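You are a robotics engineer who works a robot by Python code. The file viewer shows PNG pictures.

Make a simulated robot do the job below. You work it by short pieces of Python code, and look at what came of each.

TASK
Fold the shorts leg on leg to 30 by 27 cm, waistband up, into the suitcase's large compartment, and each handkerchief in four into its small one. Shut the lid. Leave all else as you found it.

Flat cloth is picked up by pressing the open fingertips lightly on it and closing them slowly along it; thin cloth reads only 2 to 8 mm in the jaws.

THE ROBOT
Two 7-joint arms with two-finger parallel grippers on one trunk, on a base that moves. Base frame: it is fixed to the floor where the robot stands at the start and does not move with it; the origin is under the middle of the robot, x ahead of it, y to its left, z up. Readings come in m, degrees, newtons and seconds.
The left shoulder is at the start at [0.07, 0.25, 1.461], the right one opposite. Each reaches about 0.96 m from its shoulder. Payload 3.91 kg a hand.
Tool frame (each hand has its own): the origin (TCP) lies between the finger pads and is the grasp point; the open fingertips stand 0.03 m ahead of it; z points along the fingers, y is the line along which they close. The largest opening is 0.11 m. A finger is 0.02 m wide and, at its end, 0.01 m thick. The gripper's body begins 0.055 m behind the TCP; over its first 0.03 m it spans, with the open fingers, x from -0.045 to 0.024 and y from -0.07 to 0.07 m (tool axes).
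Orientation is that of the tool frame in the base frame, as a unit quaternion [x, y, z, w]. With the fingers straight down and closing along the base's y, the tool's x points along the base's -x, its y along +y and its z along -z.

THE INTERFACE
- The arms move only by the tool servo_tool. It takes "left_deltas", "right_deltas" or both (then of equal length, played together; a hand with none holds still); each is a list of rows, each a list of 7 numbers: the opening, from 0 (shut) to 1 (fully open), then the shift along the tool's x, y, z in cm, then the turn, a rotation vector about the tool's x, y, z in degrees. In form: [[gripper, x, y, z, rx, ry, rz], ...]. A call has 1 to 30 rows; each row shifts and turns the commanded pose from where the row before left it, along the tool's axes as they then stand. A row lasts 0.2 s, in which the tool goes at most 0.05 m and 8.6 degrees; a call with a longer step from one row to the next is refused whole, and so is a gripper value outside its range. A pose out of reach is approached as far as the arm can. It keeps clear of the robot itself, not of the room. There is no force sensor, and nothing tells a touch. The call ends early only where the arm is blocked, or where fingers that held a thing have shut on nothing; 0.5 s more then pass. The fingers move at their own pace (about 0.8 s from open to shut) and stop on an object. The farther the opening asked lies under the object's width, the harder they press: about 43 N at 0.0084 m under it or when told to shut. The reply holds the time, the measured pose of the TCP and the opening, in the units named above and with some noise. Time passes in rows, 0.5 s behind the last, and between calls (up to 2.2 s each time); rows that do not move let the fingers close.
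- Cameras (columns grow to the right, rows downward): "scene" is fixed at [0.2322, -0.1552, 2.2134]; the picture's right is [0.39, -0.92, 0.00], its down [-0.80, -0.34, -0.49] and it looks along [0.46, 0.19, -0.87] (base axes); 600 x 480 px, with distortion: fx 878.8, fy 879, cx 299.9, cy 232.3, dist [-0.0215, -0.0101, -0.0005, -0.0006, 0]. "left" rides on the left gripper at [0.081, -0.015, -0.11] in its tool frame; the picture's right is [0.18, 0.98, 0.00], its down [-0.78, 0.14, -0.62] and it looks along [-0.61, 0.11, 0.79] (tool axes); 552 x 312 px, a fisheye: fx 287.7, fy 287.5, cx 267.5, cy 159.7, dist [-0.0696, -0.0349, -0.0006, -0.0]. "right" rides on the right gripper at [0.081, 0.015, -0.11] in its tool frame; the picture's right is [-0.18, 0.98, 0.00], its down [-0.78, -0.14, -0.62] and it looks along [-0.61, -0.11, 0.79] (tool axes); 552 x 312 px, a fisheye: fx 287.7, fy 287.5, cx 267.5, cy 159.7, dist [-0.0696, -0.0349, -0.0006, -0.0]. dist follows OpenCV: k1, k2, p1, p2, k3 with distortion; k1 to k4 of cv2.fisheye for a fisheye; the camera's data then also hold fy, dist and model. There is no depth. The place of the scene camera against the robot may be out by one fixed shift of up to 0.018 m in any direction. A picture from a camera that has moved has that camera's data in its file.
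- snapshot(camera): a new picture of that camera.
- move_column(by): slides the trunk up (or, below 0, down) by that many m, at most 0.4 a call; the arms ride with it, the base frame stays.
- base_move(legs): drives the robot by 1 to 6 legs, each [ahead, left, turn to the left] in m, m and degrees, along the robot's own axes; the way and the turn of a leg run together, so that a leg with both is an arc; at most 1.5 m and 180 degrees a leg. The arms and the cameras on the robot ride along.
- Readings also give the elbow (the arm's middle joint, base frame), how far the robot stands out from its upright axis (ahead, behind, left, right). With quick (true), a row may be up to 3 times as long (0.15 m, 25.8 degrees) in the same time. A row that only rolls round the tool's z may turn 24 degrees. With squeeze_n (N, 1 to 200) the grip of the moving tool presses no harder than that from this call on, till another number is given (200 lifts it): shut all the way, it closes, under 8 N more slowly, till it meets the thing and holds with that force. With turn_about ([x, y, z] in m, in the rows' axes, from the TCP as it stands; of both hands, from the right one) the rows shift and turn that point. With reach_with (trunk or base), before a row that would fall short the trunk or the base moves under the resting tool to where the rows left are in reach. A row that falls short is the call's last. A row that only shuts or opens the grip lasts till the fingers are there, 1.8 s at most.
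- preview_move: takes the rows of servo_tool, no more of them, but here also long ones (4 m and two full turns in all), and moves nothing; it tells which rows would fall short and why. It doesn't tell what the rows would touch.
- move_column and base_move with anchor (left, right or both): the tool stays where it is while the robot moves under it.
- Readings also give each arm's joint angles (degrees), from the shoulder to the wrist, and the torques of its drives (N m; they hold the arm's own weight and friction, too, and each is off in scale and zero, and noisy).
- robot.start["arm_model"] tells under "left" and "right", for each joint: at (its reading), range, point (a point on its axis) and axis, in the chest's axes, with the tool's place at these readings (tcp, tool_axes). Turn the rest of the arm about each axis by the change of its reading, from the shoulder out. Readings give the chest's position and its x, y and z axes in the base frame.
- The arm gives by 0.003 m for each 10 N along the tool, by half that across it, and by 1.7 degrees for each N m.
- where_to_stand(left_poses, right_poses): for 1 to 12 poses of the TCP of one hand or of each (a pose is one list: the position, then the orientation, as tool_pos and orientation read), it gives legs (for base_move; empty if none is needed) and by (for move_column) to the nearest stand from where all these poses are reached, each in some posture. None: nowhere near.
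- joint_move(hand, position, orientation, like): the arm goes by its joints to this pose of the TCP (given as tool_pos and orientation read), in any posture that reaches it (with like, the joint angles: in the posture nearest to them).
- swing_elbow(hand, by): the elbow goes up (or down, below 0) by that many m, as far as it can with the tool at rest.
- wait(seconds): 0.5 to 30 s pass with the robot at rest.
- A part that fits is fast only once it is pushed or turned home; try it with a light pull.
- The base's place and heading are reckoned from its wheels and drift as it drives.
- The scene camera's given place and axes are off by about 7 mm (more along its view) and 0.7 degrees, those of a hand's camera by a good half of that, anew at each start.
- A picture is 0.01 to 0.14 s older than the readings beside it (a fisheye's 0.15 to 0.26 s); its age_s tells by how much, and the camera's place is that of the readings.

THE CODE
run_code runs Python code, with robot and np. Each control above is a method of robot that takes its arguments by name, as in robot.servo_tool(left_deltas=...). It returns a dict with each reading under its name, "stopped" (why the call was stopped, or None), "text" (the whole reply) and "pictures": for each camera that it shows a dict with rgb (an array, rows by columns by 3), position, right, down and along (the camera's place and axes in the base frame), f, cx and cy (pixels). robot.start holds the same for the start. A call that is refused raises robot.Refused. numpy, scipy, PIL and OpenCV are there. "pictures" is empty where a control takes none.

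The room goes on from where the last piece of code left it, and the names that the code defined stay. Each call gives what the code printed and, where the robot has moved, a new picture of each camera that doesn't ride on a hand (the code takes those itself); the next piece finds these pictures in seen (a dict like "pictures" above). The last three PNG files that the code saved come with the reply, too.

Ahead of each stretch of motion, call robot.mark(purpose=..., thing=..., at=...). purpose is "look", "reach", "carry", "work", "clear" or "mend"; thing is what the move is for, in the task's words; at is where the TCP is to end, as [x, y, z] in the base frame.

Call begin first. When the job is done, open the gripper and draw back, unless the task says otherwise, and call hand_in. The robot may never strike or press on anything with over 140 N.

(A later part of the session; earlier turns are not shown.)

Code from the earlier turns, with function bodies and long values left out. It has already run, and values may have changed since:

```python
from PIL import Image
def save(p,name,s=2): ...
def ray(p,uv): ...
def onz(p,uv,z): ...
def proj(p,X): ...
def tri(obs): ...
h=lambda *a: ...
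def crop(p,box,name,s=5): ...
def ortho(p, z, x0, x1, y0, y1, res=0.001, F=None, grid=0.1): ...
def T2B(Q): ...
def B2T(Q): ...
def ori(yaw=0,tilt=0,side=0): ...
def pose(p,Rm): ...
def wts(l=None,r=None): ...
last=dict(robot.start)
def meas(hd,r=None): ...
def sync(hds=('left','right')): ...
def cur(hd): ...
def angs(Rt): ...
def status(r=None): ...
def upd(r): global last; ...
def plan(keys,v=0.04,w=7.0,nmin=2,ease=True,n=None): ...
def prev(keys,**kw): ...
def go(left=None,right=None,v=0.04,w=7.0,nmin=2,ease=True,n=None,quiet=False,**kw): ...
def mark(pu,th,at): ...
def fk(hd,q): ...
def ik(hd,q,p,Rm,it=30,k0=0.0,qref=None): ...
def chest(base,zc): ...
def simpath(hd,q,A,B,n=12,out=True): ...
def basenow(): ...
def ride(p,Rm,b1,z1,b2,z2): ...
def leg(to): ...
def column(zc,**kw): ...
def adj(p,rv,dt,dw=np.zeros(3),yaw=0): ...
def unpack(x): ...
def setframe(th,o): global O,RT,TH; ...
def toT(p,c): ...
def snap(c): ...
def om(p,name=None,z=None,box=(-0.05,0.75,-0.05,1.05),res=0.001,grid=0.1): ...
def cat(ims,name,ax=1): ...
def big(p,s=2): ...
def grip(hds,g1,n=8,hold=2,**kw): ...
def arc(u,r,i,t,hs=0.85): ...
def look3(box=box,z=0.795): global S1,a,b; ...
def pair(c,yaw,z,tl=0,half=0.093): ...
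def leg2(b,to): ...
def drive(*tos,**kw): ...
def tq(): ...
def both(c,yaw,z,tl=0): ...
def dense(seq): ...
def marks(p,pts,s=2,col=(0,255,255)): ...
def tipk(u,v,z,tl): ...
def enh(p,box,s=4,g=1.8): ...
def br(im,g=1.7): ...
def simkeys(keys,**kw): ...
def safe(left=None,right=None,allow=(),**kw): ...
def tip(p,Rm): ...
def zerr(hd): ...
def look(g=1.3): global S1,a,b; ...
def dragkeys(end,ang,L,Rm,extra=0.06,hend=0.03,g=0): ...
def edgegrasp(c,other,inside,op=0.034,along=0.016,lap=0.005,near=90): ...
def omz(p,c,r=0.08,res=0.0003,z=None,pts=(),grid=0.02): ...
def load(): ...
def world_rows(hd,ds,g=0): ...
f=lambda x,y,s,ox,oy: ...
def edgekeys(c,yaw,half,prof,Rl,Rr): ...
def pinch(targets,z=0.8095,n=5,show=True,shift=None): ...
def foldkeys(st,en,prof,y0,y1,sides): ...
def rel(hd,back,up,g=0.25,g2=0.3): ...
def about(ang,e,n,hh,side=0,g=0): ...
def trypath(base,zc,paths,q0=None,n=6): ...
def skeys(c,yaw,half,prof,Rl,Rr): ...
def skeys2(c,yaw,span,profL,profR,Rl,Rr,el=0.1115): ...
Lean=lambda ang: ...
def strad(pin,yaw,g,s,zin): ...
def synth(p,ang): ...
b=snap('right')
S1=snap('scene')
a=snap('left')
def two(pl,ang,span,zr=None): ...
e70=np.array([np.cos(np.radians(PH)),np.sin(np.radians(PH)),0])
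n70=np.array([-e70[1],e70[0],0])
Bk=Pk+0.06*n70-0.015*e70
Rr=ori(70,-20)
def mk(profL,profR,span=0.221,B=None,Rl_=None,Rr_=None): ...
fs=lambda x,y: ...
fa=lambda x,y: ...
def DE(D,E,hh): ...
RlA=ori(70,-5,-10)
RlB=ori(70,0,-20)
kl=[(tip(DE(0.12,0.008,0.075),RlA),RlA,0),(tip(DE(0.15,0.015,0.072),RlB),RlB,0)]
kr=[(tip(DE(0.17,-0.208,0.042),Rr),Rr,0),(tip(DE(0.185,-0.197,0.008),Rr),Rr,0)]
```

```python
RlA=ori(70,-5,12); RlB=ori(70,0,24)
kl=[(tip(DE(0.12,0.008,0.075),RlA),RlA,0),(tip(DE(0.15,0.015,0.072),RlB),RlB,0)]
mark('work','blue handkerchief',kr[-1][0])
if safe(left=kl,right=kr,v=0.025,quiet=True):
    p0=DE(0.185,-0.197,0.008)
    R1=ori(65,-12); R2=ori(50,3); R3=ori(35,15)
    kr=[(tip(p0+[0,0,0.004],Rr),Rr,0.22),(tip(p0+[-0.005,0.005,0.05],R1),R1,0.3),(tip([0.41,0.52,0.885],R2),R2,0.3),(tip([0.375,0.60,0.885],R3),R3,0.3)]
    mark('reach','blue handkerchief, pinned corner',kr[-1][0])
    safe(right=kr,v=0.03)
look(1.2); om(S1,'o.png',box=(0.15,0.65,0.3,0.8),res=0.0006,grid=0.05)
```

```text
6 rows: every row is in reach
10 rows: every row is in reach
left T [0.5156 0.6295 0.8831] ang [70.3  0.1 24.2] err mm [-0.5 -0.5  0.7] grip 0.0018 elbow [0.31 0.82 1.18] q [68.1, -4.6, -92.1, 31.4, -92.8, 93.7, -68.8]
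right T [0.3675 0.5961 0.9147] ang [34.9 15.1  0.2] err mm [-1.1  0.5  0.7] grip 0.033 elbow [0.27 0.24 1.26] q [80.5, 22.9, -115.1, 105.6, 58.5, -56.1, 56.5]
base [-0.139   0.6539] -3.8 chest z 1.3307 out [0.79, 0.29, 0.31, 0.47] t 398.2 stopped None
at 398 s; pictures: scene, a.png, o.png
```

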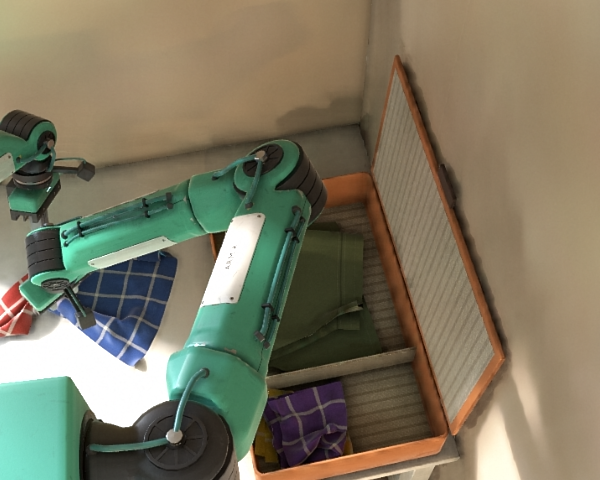

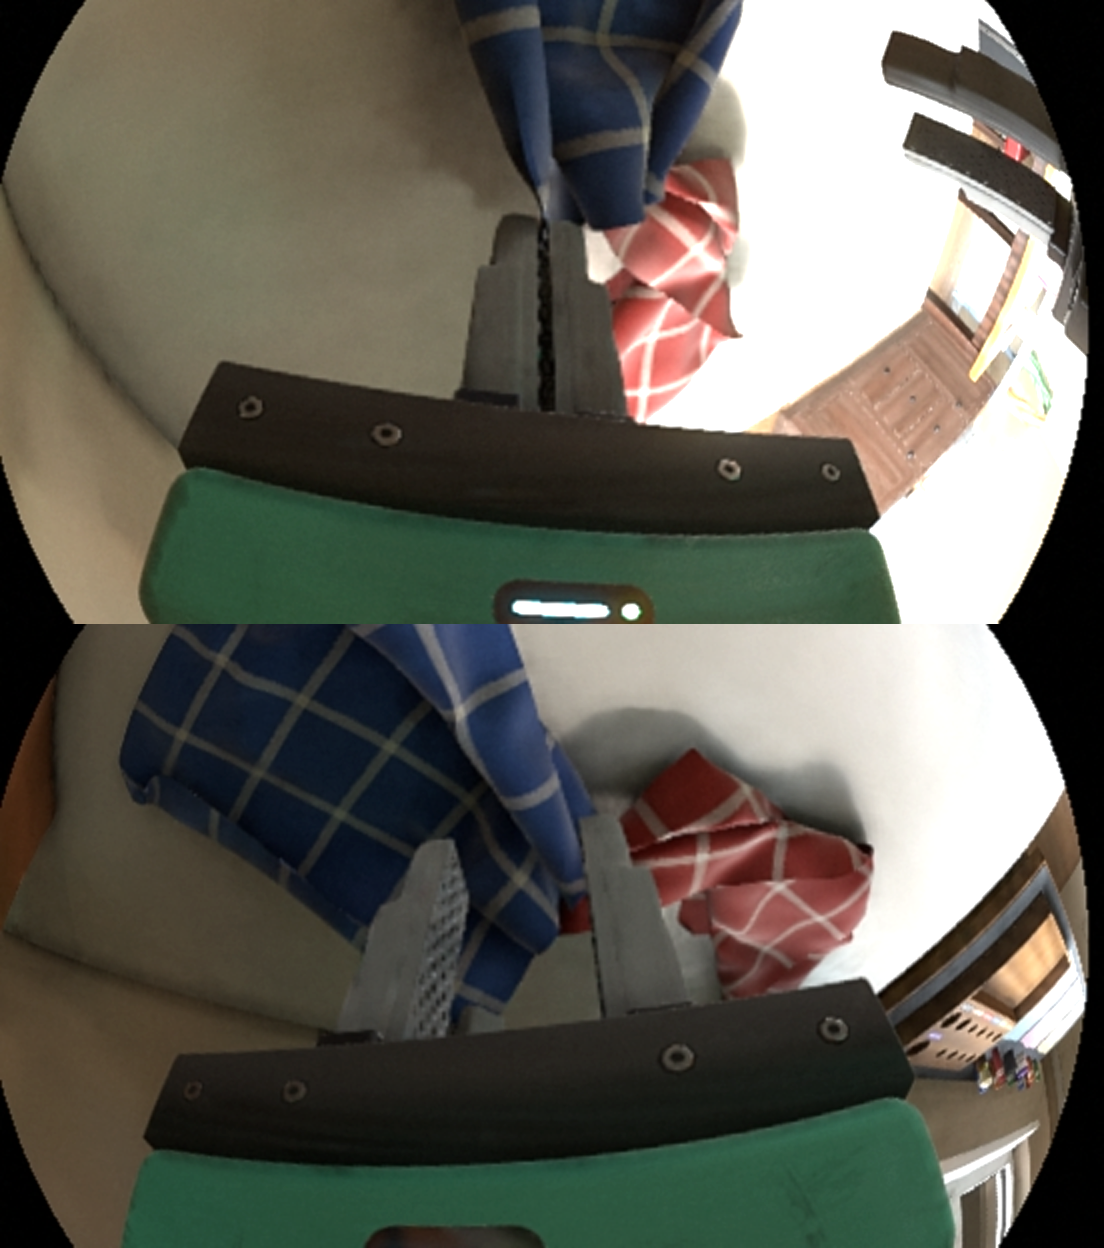

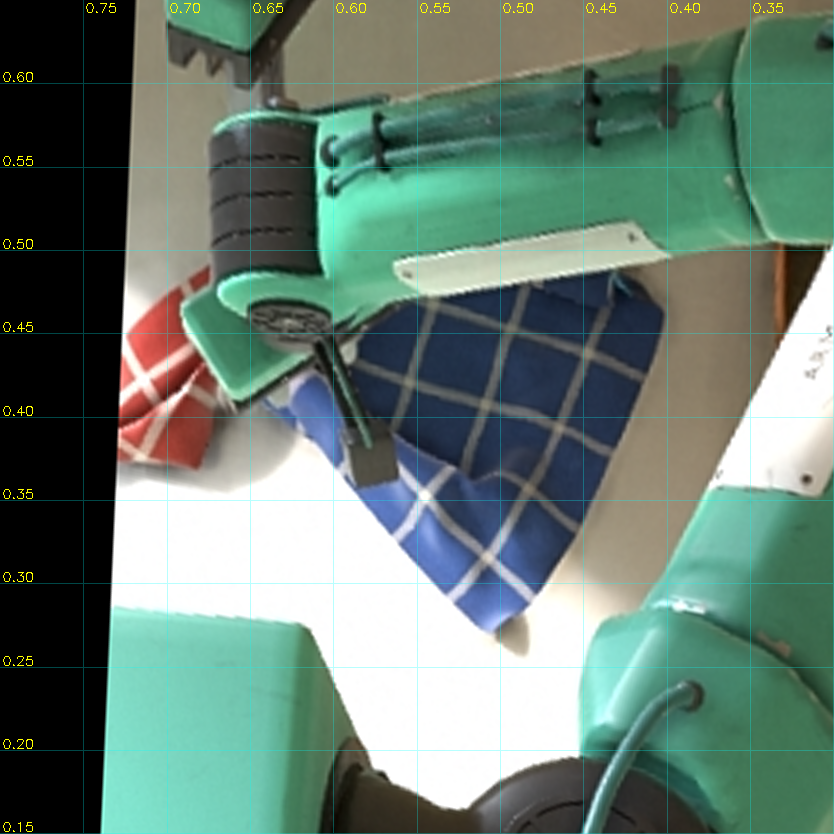

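```python
cat([enh(b,(200,0,370,190),6,1.6),enh(a,(250,0,420,140),6,1.8)],'c.png',0)
```

```text
at 398 s; pictures: c.png
```

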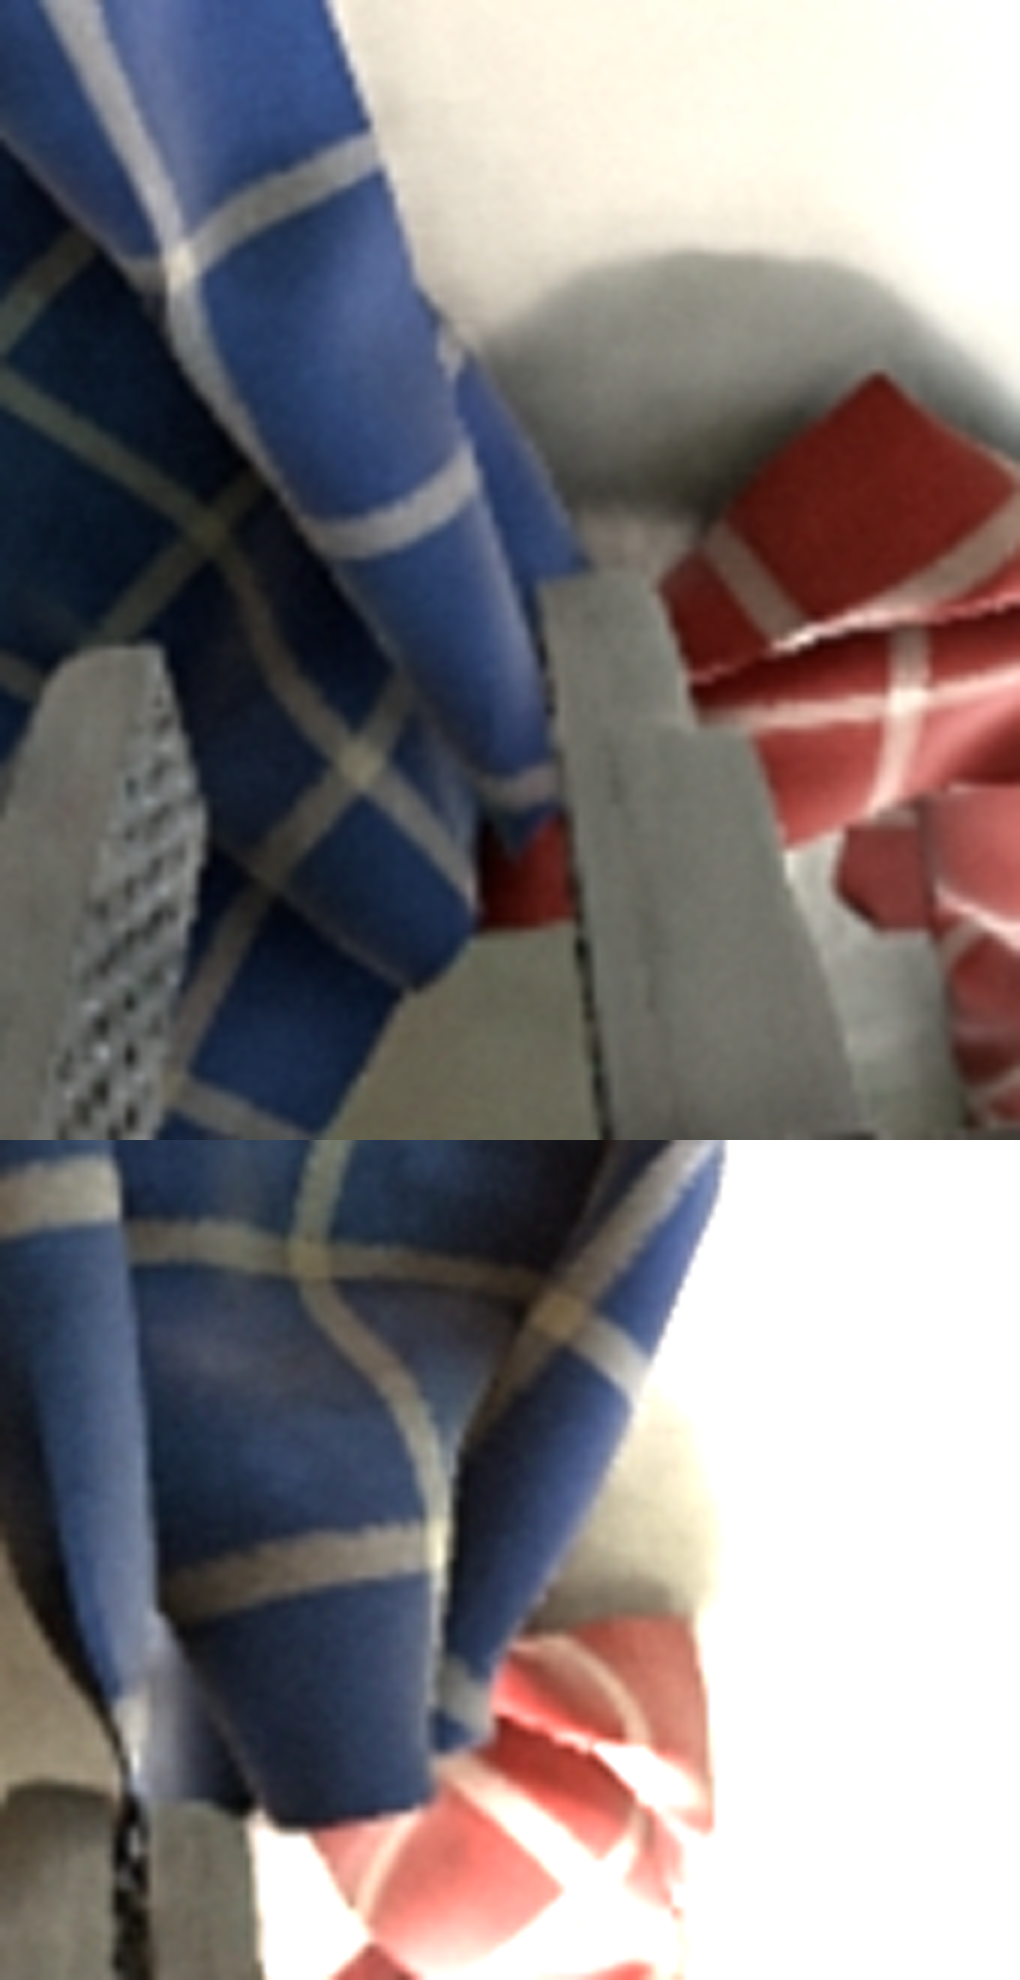

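```python
fb=lambda x,y:(200+x/6,y/6); fa=lambda x,y:(250+x/6,(y-1140)/6)
PP={}
for nm,p1,p2 in [('x.08 hem',(470,480),(642,1390)),('x.08 y.23',(318,535),(555,1320)),('x.03 hem',(555,780),(490,1715)),('x.03 ridge',(485,785),(445,1675)),('x.03 y.13',(362,765),(437,1545)),('x.08 y.13',(210,535),(312,1262)),('M hem',(472,905),(428,1790)),('y.08 hem',(412,992),(275,1828))]:
    X,res=tri([(b,fb(*p1)),(a,fa(*p2))]); PP[nm]=X; print(nm,X.round(3),np.round(res,1).tolist())
print('K tips',cur('left')[0]+0.03*cur('left')[1][:,2])
for z in (0.783,0.80,0.82): print(z,[onz(b,np.array([fb(*q)]),z)[0].round(3)[:2].tolist() for q in [(515,855),(585,565),(445,350),(378,150),(180,262)]])
```

```text
x.08 hem [0.399 0.627 0.805] [[-1.0, -0.8], [0.3, 1.2]]
x.08 y.23 [0.416 0.612 0.807] [[-0.3, -0.2], [0.1, 0.4]]
x.03 hem [0.437 0.661 0.82 ] [[0.2, 0.2], [-0.1, -0.3]]
x.03 ridge [0.443 0.652 0.818] [[0.5, 0.4], [-0.2, -0.7]]
x.03 y.13 [0.445 0.632 0.82 ] [[0.3, 0.2], [-0.1, -0.4]]
x.08 y.13 [0.439 0.604 0.784] [[0.5, 0.3], [-0.1, -0.7]]
M hem [0.456 0.656 0.833] [[1.2, 1.2], [-0.5, -2.0]]
y.08 hem [0.477 0.654 0.834] [[-0.1, -0.1], [0.1, 0.3]]
K tips [0.5046 0.6342 0.855 ]
0.783 [[0.492, 0.686], [0.422, 0.662], [0.393, 0.623], [0.366, 0.599], [0.393, 0.581]]
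0.8 [[0.475, 0.676], [0.41, 0.654], [0.384, 0.617], [0.358, 0.595], [0.384, 0.579]]
0.82 [[0.455, 0.663], [0.397, 0.643], [0.373, 0.61], [0.35, 0.591], [0.373, 0.576]]
at 398 s; pictures: none, as the robot has not moved
```

```python
Rg=ori(48,15); pg=np.array([0.416,0.630,0.799])
kr=[(tip(pg-0.045*Rg[:,2],Rg),Rg,0.29),(tip(pg,Rg),Rg,0.29)]
mark('reach','blue handkerchief, pinned corner',kr[-1][0])
if safe(right=kr,v=0.02):
    pre=snap('right'); prea=snap('left')
    cat([np.hstack([enh(pre,(180,20,360,200),3,1.6),enh(prea,(250,0,430,180),3,1.8)])],'c.png',0)
```

```text
7 rows: every row is in reach
left T [0.5155 0.6298 0.8831] ang [70.3  0.1 24.2] err mm [-0.5 -0.2  0.7] grip 0.0018 elbow [0.31 0.82 1.18] q [68.1, -4.5, -92.0, 31.6, -92.8, 93.7, -68.7]
right T [0.4101 0.6245 0.8285] ang [48.1 15.   0.2] err mm [-0.7  0.3  0.5] grip 0.033 elbow [0.28 0.29 1.22] q [74.3, 14.9, -118.2, 86.8, 64.0, -45.0, 34.6]
base [-0.1389  0.6539] -3.8 chest z 1.3304 out [0.79, 0.29, 0.31, 0.42] t 399.9 stopped None
at 400 s; pictures: scene, c.png
```

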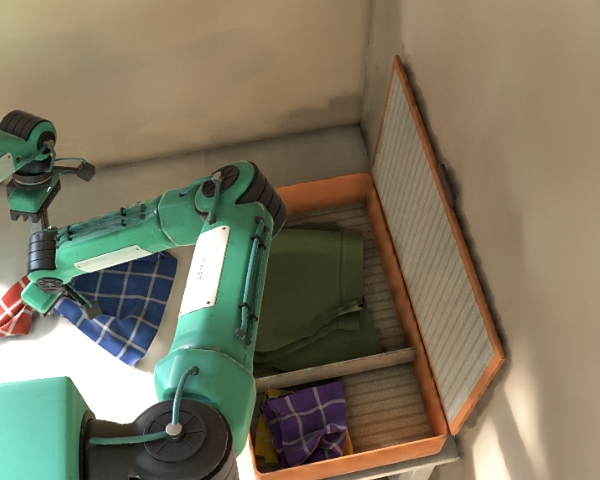

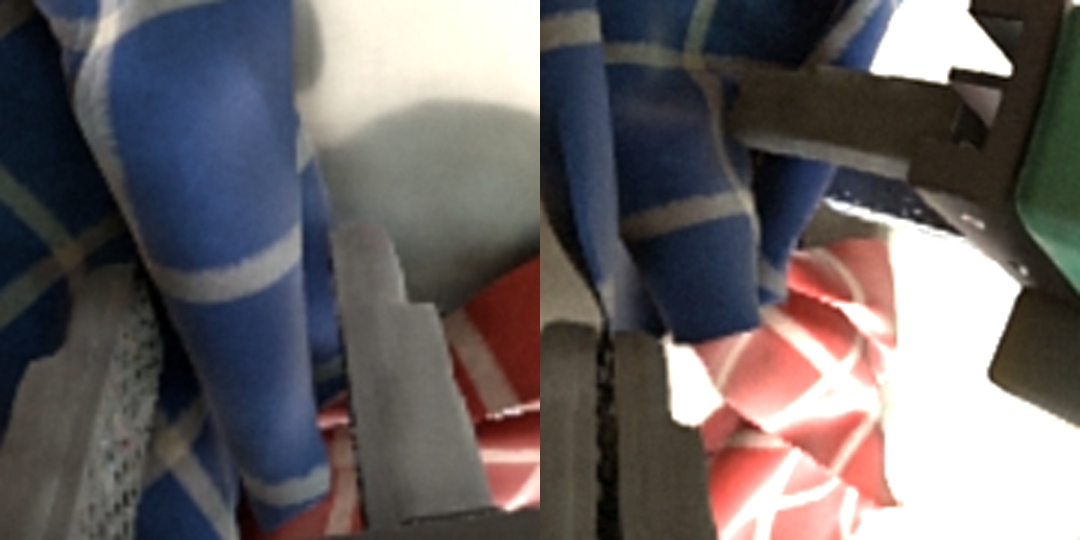

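```python
grip(['right'],0.0,n=3,hold=0); print('grip',last['right_grip_width'])
T0=tq(); L0=load()
def tips(hd): return cur(hd)[0]+0.03*cur(hd)[1][:,2]
Kt=tips('left')
if last['right_grip_width']>0.0008:
    dirp=np.array([-0.985,-0.10,-0.10]); dirp/=np.linalg.norm(dirp)
    Rp=ori(40,25)
    mark('work','blue handkerchief, pinned corner',tip(Kt+0.16*dirp,Rp))
    safe(right=[(tip(pg+[-0.012,0,0.018],Rg),Rg,0),(tip(Kt+0.16*dirp,Rp),Rp,0)],v=0.015)
    print(L0,load(),{k:(tq()[k]-T0[k]).round(1) for k in T0})
a=snap('left'); b=snap('right'); cat([enh(b,(160,0,400,200),4,1.5),enh(a,(220,0,460,180),4,1.6)],'c.png',0)
```

```text
grip 0.0022
8 rows: every row is in reach
left T [0.5105 0.6278 0.8815] ang [70.2 -0.5 25.2] err mm [-5.6 -2.3 -0.9] grip 0.002 elbow [0.31 0.82 1.18] q [67.8, -4.6, -91.8, 31.4, -92.3, 94.3, -68.6]
right T [0.3418 0.6102 0.8681] ang [39.7 25.7 -0.3] err mm [5.3 0.2 2. ] grip 0.0022 elbow [0.25 0.23 1.2 ] q [70.8, 25.1, -114.7, 107.7, 35.7, -51.6, 62.4]
base [-0.1389  0.6539] -3.8 chest z 1.3297 out [0.79, 0.29, 0.31, 0.48] t 408.0 stopped None
{'left': [-0.6, -0.3, 0.7], 'right': [-0.8, 0.8, 0.3]} {'left': [-5.6, -2.3, -0.9], 'right': [5.3, 0.2, 2.0]} {'left': array([ 6.5,  3.7,  0.2, -2.3, -2.3, -1.9, -0.2]), 'right': array([-8.4, -0.3, -4.9,  8.6,  1.7,  0.3, -0.1])}
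at 408 s; pictures: scene, c.png
```

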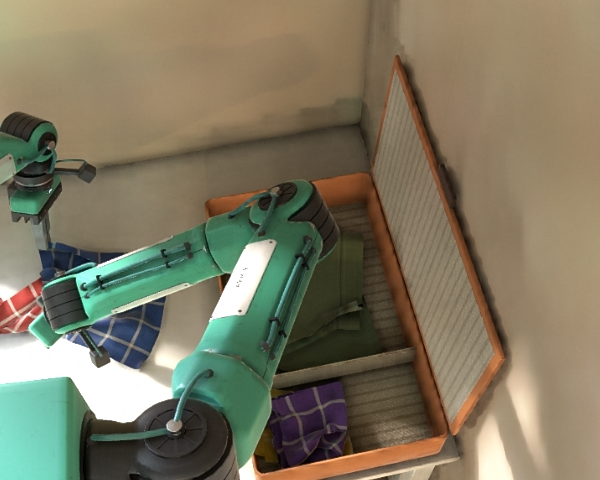

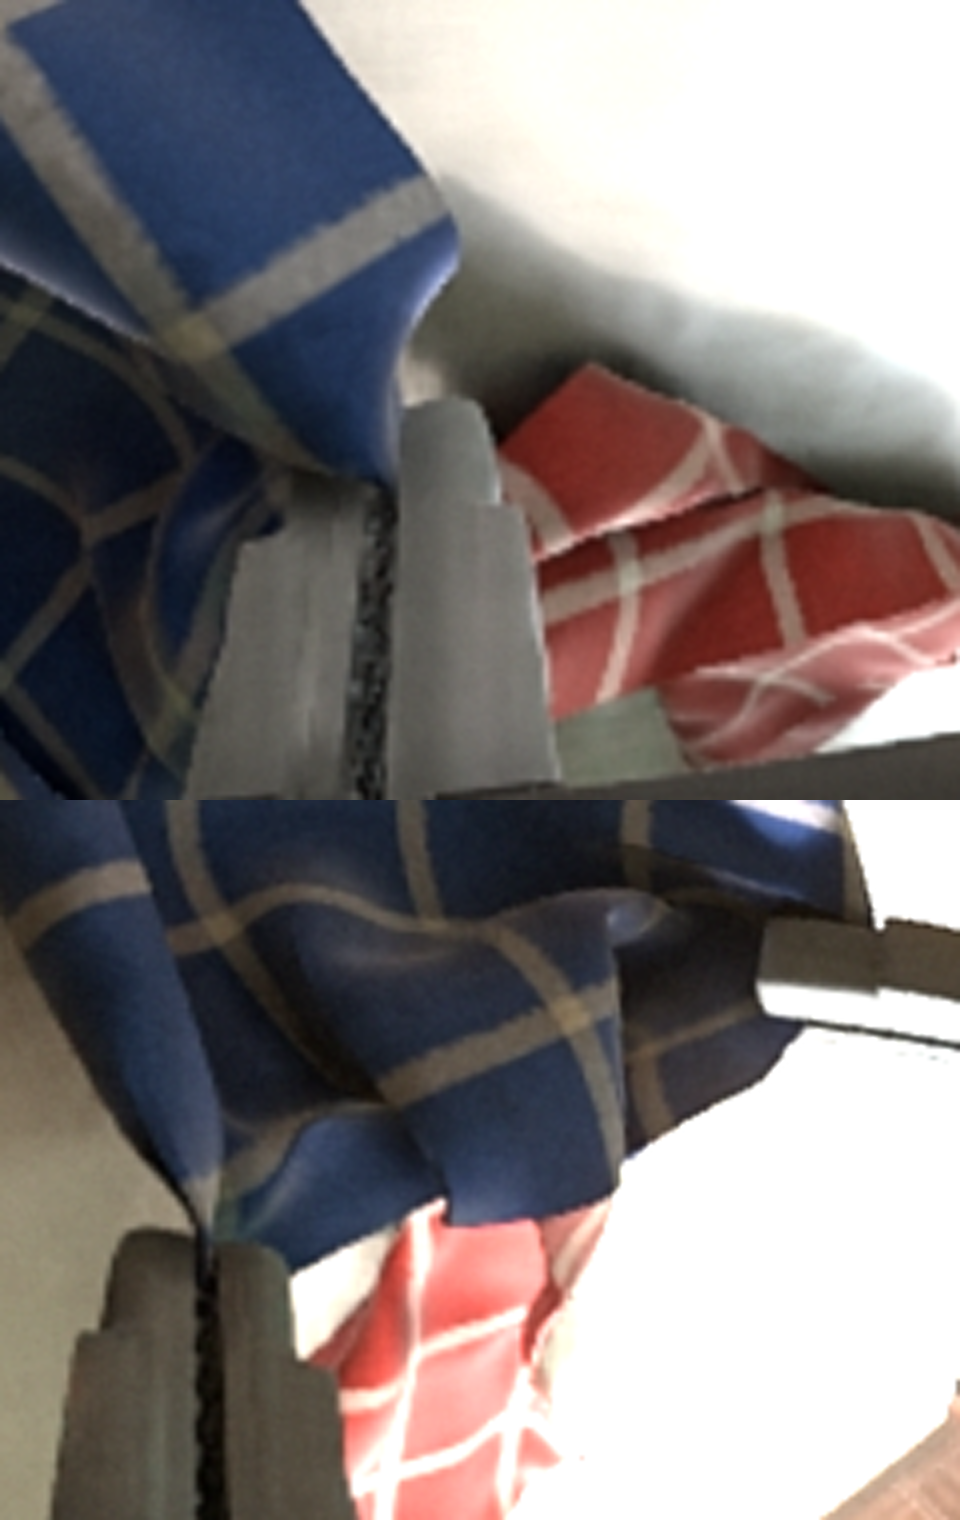

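```python
def force(hd,T0):
    q=np.array(last[hd+'_joint angles']); c,Rc=chest(basenow(),last['chest position'][2])
    def P(q):
        r=fk(hd,q); return Rc@(r[0]+0.03*r[1][:,2])
    J=np.stack([(P(q+np.eye(7)[i]*0.1)-P(q))/np.radians(0.1) for i in range(7)],1)
    dt=tq()[hd]-T0[hd]; F=np.linalg.lstsq(J.T,dt,rcond=None)[0]
    return F.round(1),round(float(np.linalg.norm(F)),1)
print(force('left',T0),force('right',T0))
```

```text
(array([13.1,  0.5,  0.5]), 13.2) (array([-20.5,  -6.1,   5.4]), 22.1)
at 408 s; pictures: none, as the robot has not moved
```

```python
s=0.16; Fprev=20
for i in range(5):
    s+=0.009
    r=go(right=[(tip(Kt+s*dirp,Rp),Rp,0)],n=2,ease=False,quiet=True)
    Fl=force('left',T0)[1]; Fr=force('right',T0)[1]
    print(round(s,3),Fl,Fr,load(),last['left_grip_width'],last['right_grip_width'],r['stopped'])
    if r['stopped'] or Fr<Fprev-6 or (Fl+Fr)/2>42 or min(last['left_grip_width'],last['right_grip_width'])<0.0008: break
    Fprev=Fr
a=snap('left'); b=snap('right'); cat([enh(b,(160,0,400,200),4,1.5),enh(a,(220,0,460,180),4,1.6)],'c.png',0)
```

```text
0.169 15.4 22.2 {'left': [-6.0, -2.4, -0.9], 'right': [5.9, 0.5, 2.4]} 0.002 0.0022 None
0.178 13.3 20.0 {'left': [-5.4, -2.2, -0.8], 'right': [5.0, 0.4, 2.1]} 0.002 0.0022 None
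0.187 17.6 24.6 {'left': [-6.5, -2.5, -1.2], 'right': [7.0, 0.0, 2.5]} 0.002 0.0025 None
0.196 16.6 24.2 {'left': [-6.2, -2.5, -1.1], 'right': [7.2, 0.2, 2.4]} 0.002 0.0022 None
0.205 14.9 23.4 {'left': [-5.4, -1.8, -0.8], 'right': [6.0, 0.4, 2.8]} 0.002 0.0025 None
at 412 s; pictures: scene, c.png
```

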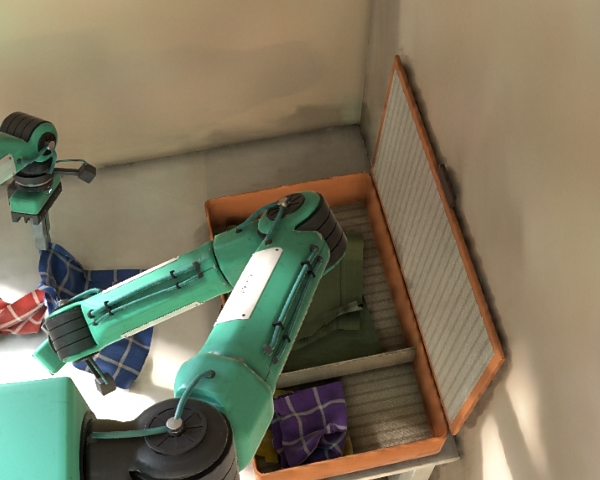

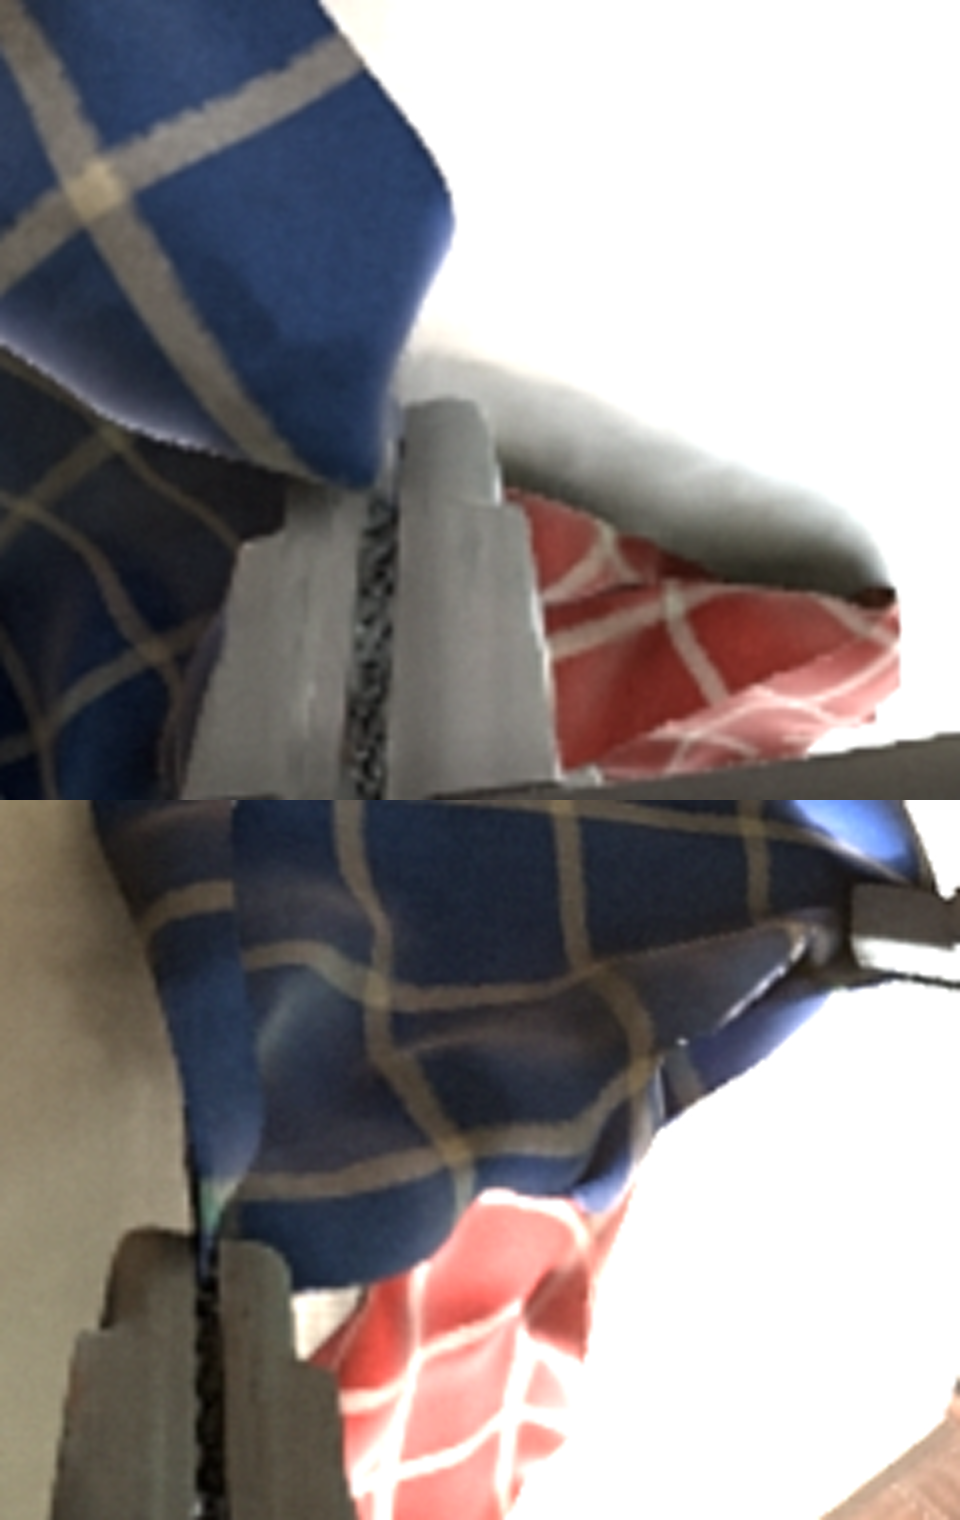

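```python
S1=snap('scene')
cat([enh(a,(260,0,460,140),6,2.2),enh(S1,(0,230,200,400),6,1.4)],'c.png',0)
```

```text
at 412 s; pictures: c.png
```

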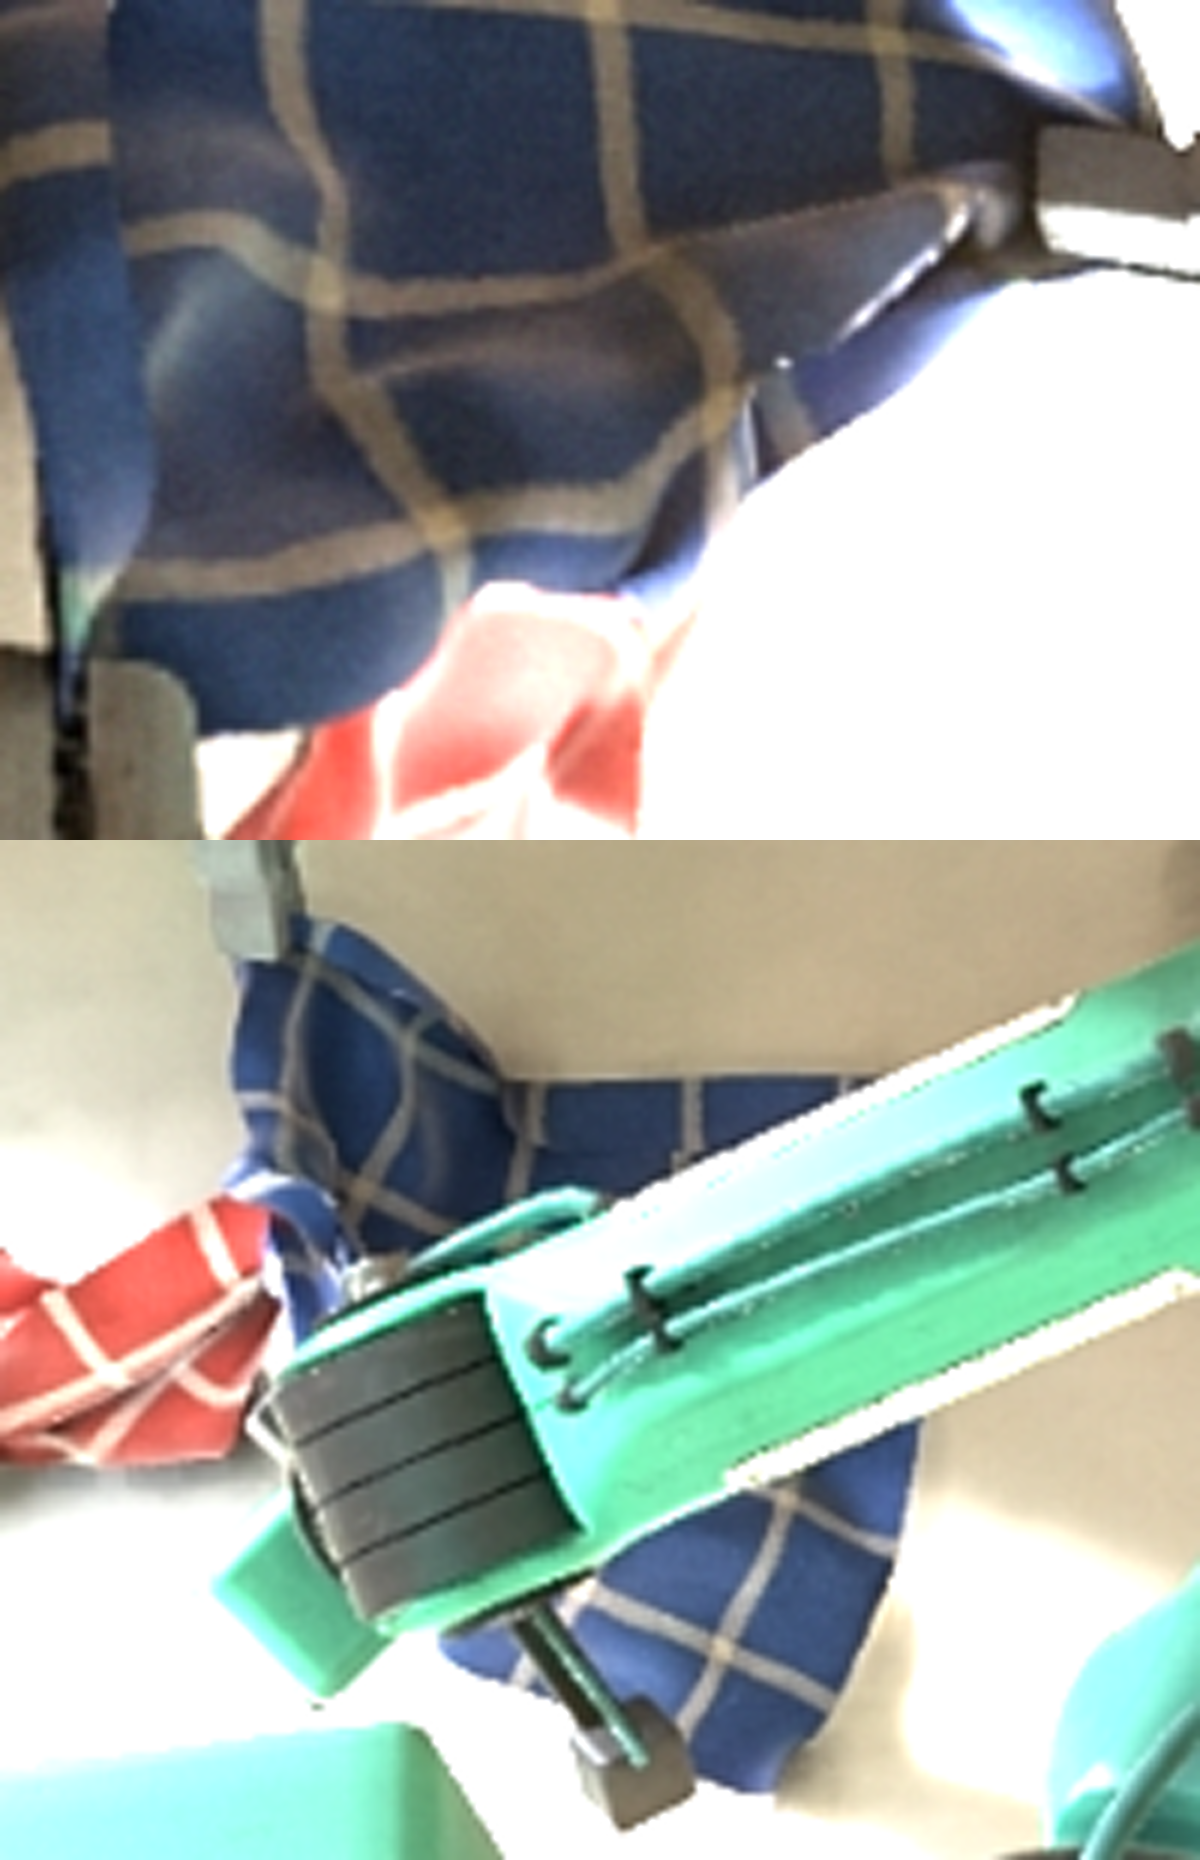

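```python
Rq=ori(58,20); RlC=ori(70,0,20)
pq=np.array([0.312,0.648,0.797])
kr=[(tip([0.315,0.632,0.825],ori(48,23)),ori(48,23),0),(tip(pq,Rq),Rq,0)]
kl=[(tip([0.495,0.639,0.853],RlB),RlB,0),(tip([0.488,0.643,0.85],RlC),RlC,0)]
mark('work','blue handkerchief',kr[-1][0])
if safe(left=kl,right=kr,v=0.02,quiet=True):
    R2=ori(62,5); R3=ori(65,-8)
    kr=[(tip(pq+[0,0,0.003],Rq),Rq,0.3),(tip(pq+[-0.005,-0.01,0.055],Rq),Rq,0.3),(tip([0.36,0.53,0.89],R2),R2,0.3),(tip([0.42,0.44,0.885],R3),R3,0.3)]
    mark('reach','blue handkerchief',kr[-1][0])
    safe(right=kr,v=0.03)
look(1.3); om(S1,'o.png',box=(0.15,0.65,0.3,0.8),res=0.0006,grid=0.05)
```

```text
5 rows: every row is in reach
12 rows: every row is in reach
left T [0.4968 0.6393 0.8791] ang [69.9 -0.1 20.2] err mm [-0.8 -0.2  0.9] grip 0.0018 elbow [0.32 0.88 1.18] q [67.6, 3.4, -92.4, 47.8, -94.5, 89.8, -60.6]
right T [0.4222 0.444  0.9147] ang [65.1 -7.7 -0. ] err mm [ 0.5  0.2 -0. ] grip 0.0335 elbow [0.27 0.21 1.32] q [90.0, 26.8, -125.0, 92.0, 87.7, -62.7, -3.0]
base [-0.1389  0.6539] -3.8 chest z 1.3298 out [0.76, 0.29, 0.33, 0.5] t 417.1 stopped None
at 417 s; pictures: scene, a.png, o.png
```

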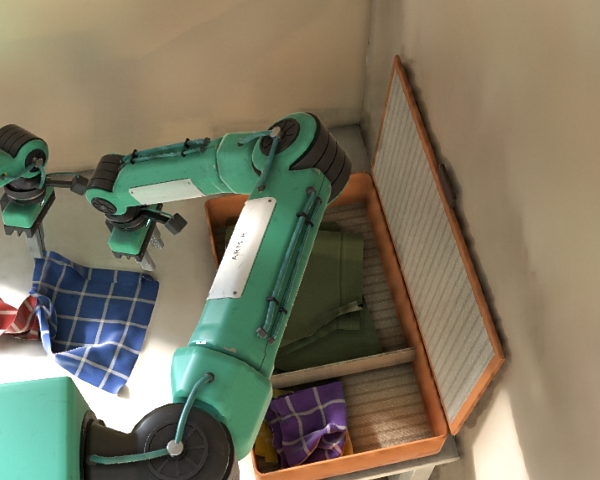

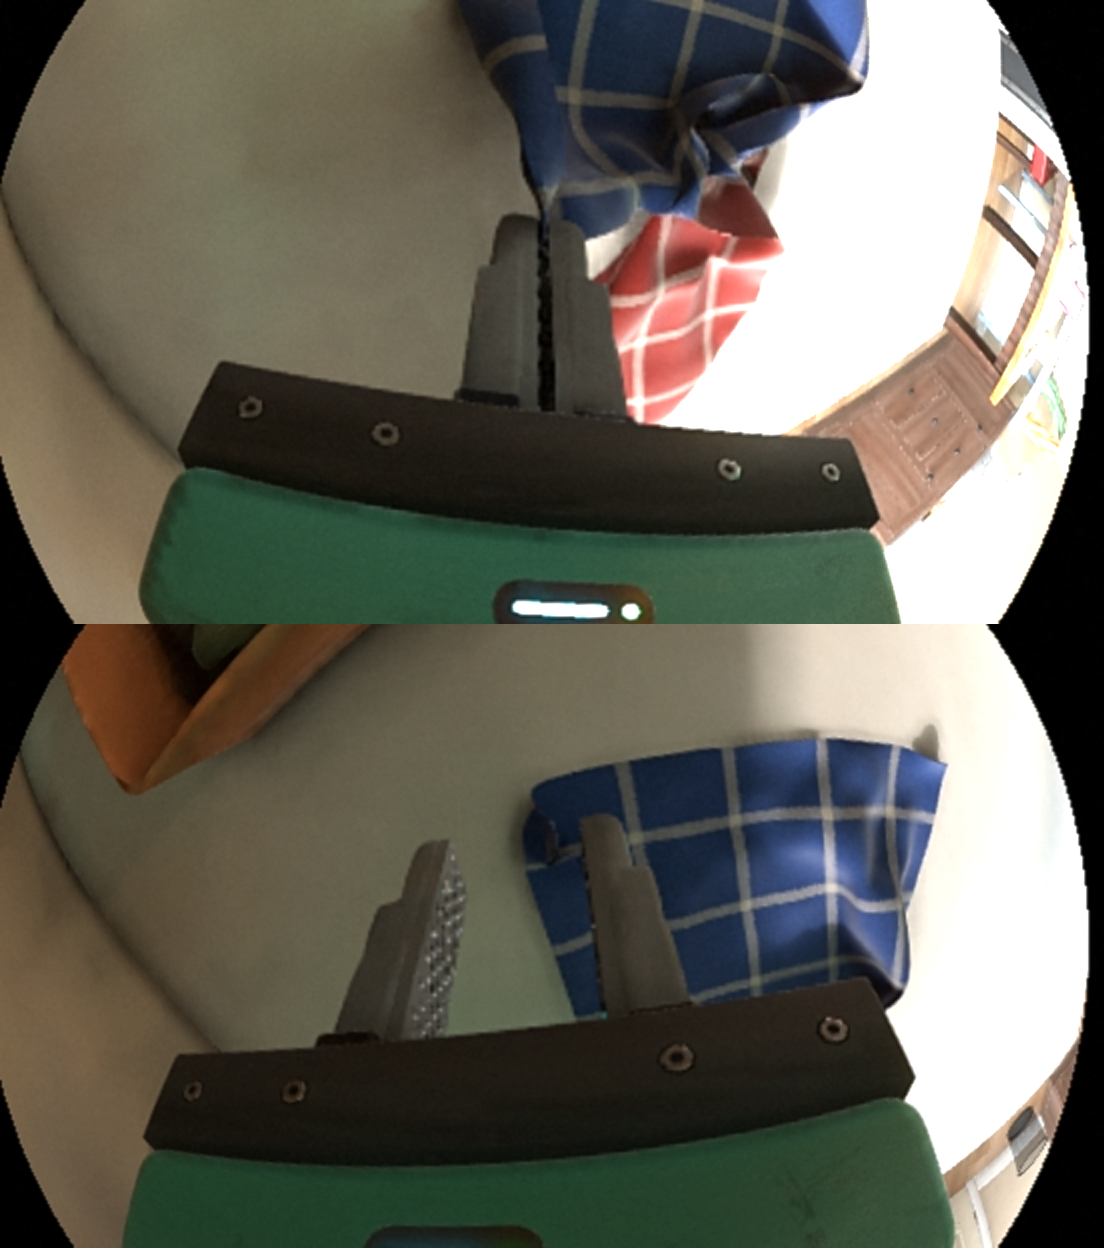

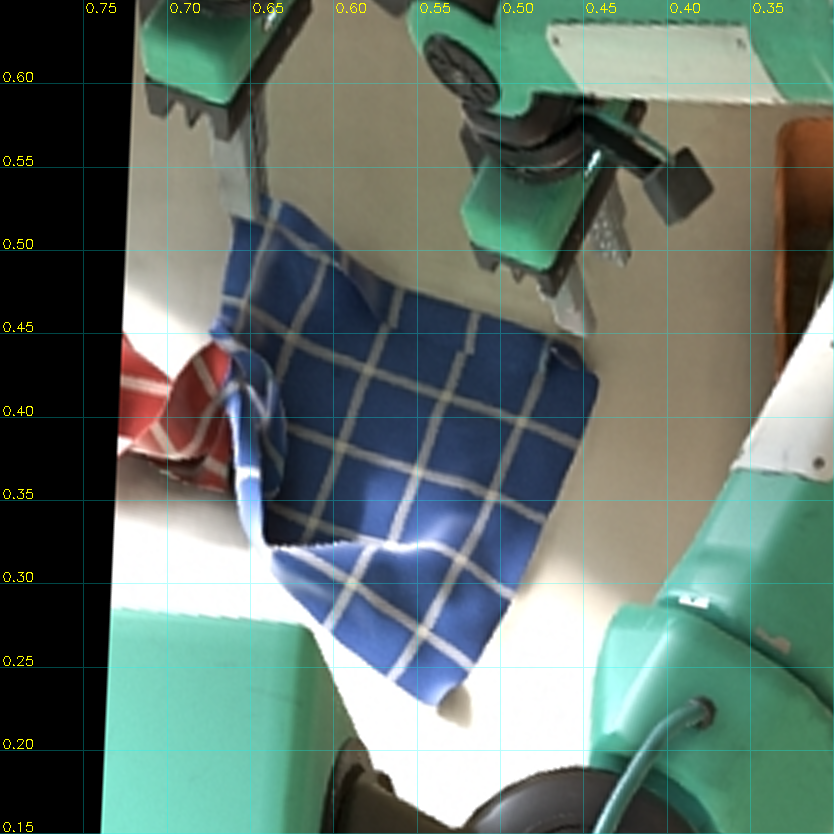

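```python
cat([enh(b,(235,40,365,170),7,2.0),enh(a,(265,0,445,140),5,2.0)],'c.png',1) if False else None
i1=enh(b,(240,50,360,170),7,2.2); i2=enh(a,(265,0,445,140),6,2.2); i3=enh(S1,(10,240,170,400),6,1.4)
cat([i1,i2],'c.png',1); Image.fromarray(i3).save('d.png')
```

```text
at 417 s; pictures: c.png, d.png
```

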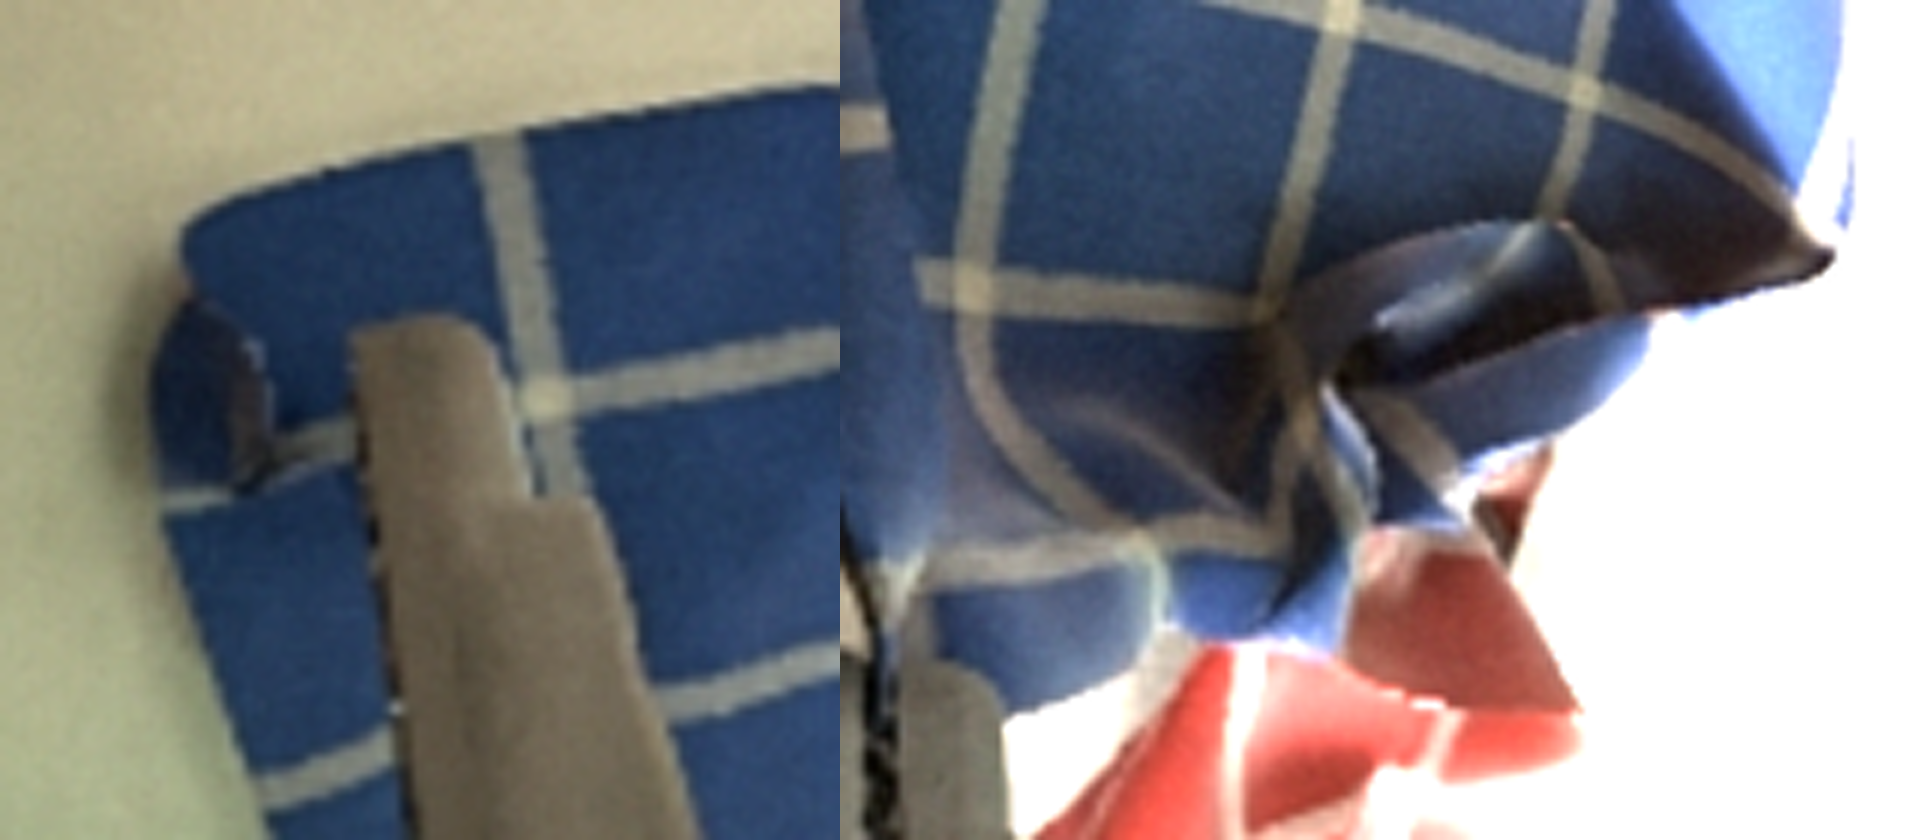

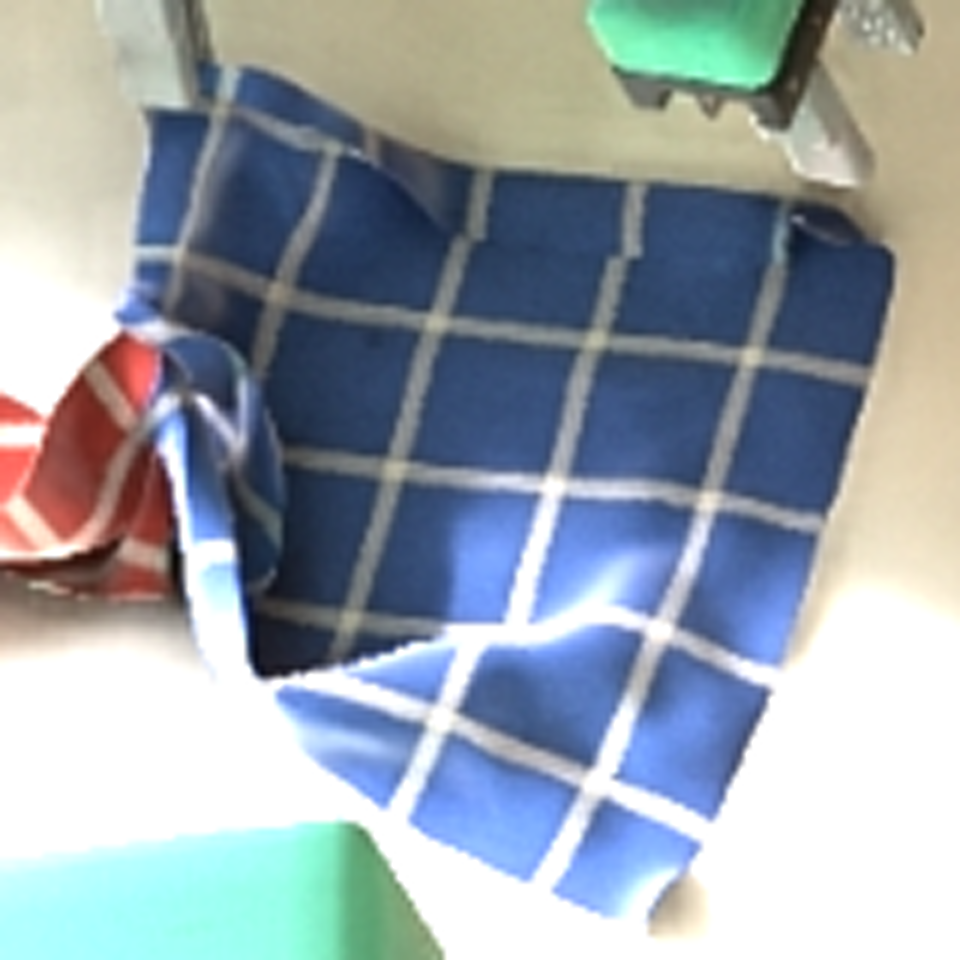

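```python
fb=lambda x,y:(240+x/7,50+y/7); fsn=lambda x,y:(10+x/6,240+y/6)
print('x.23/y.08',tri([(b,fb(545,402)),(S1,fsn(752,356))]),onz(b,np.array([fb(545,402)]),0.782),onz(S1,np.array([fsn(752,356)]),0.782))
for z in (0.783,0.79,0.797):
    print(z,[onz(b,np.array([fb(*q)]),z)[0].round(3)[:2].tolist() for q in [(185,235),(195,295),(150,390),(270,390),(240,490),(160,505),(260,790)]])
cat([omz(b,(0.42,0.47),r=0.07,res=0.0002,z=0.788),omz(S1,(0.42,0.47),r=0.07,res=0.0002,z=0.788)],'c.png',1)
```

```text
x.23/y.08 (array([0.3988, 0.4889, 0.7809]), [array([-0. , -3.2]), array([-1.5, -0.8])]) [[0.4004 0.4912 0.782 ]] [[0.3962 0.4863 0.782 ]]
0.783 [[0.427, 0.446], [0.431, 0.453], [0.443, 0.461], [0.43, 0.469], [0.441, 0.479], [0.452, 0.475], [0.465, 0.52]]
0.79 [[0.426, 0.444], [0.429, 0.451], [0.441, 0.459], [0.429, 0.467], [0.44, 0.477], [0.45, 0.473], [0.463, 0.516]]
0.797 [[0.424, 0.443], [0.428, 0.45], [0.44, 0.457], [0.427, 0.465], [0.438, 0.474], [0.448, 0.47], [0.461, 0.513]]
at 417 s; pictures: c.png
```

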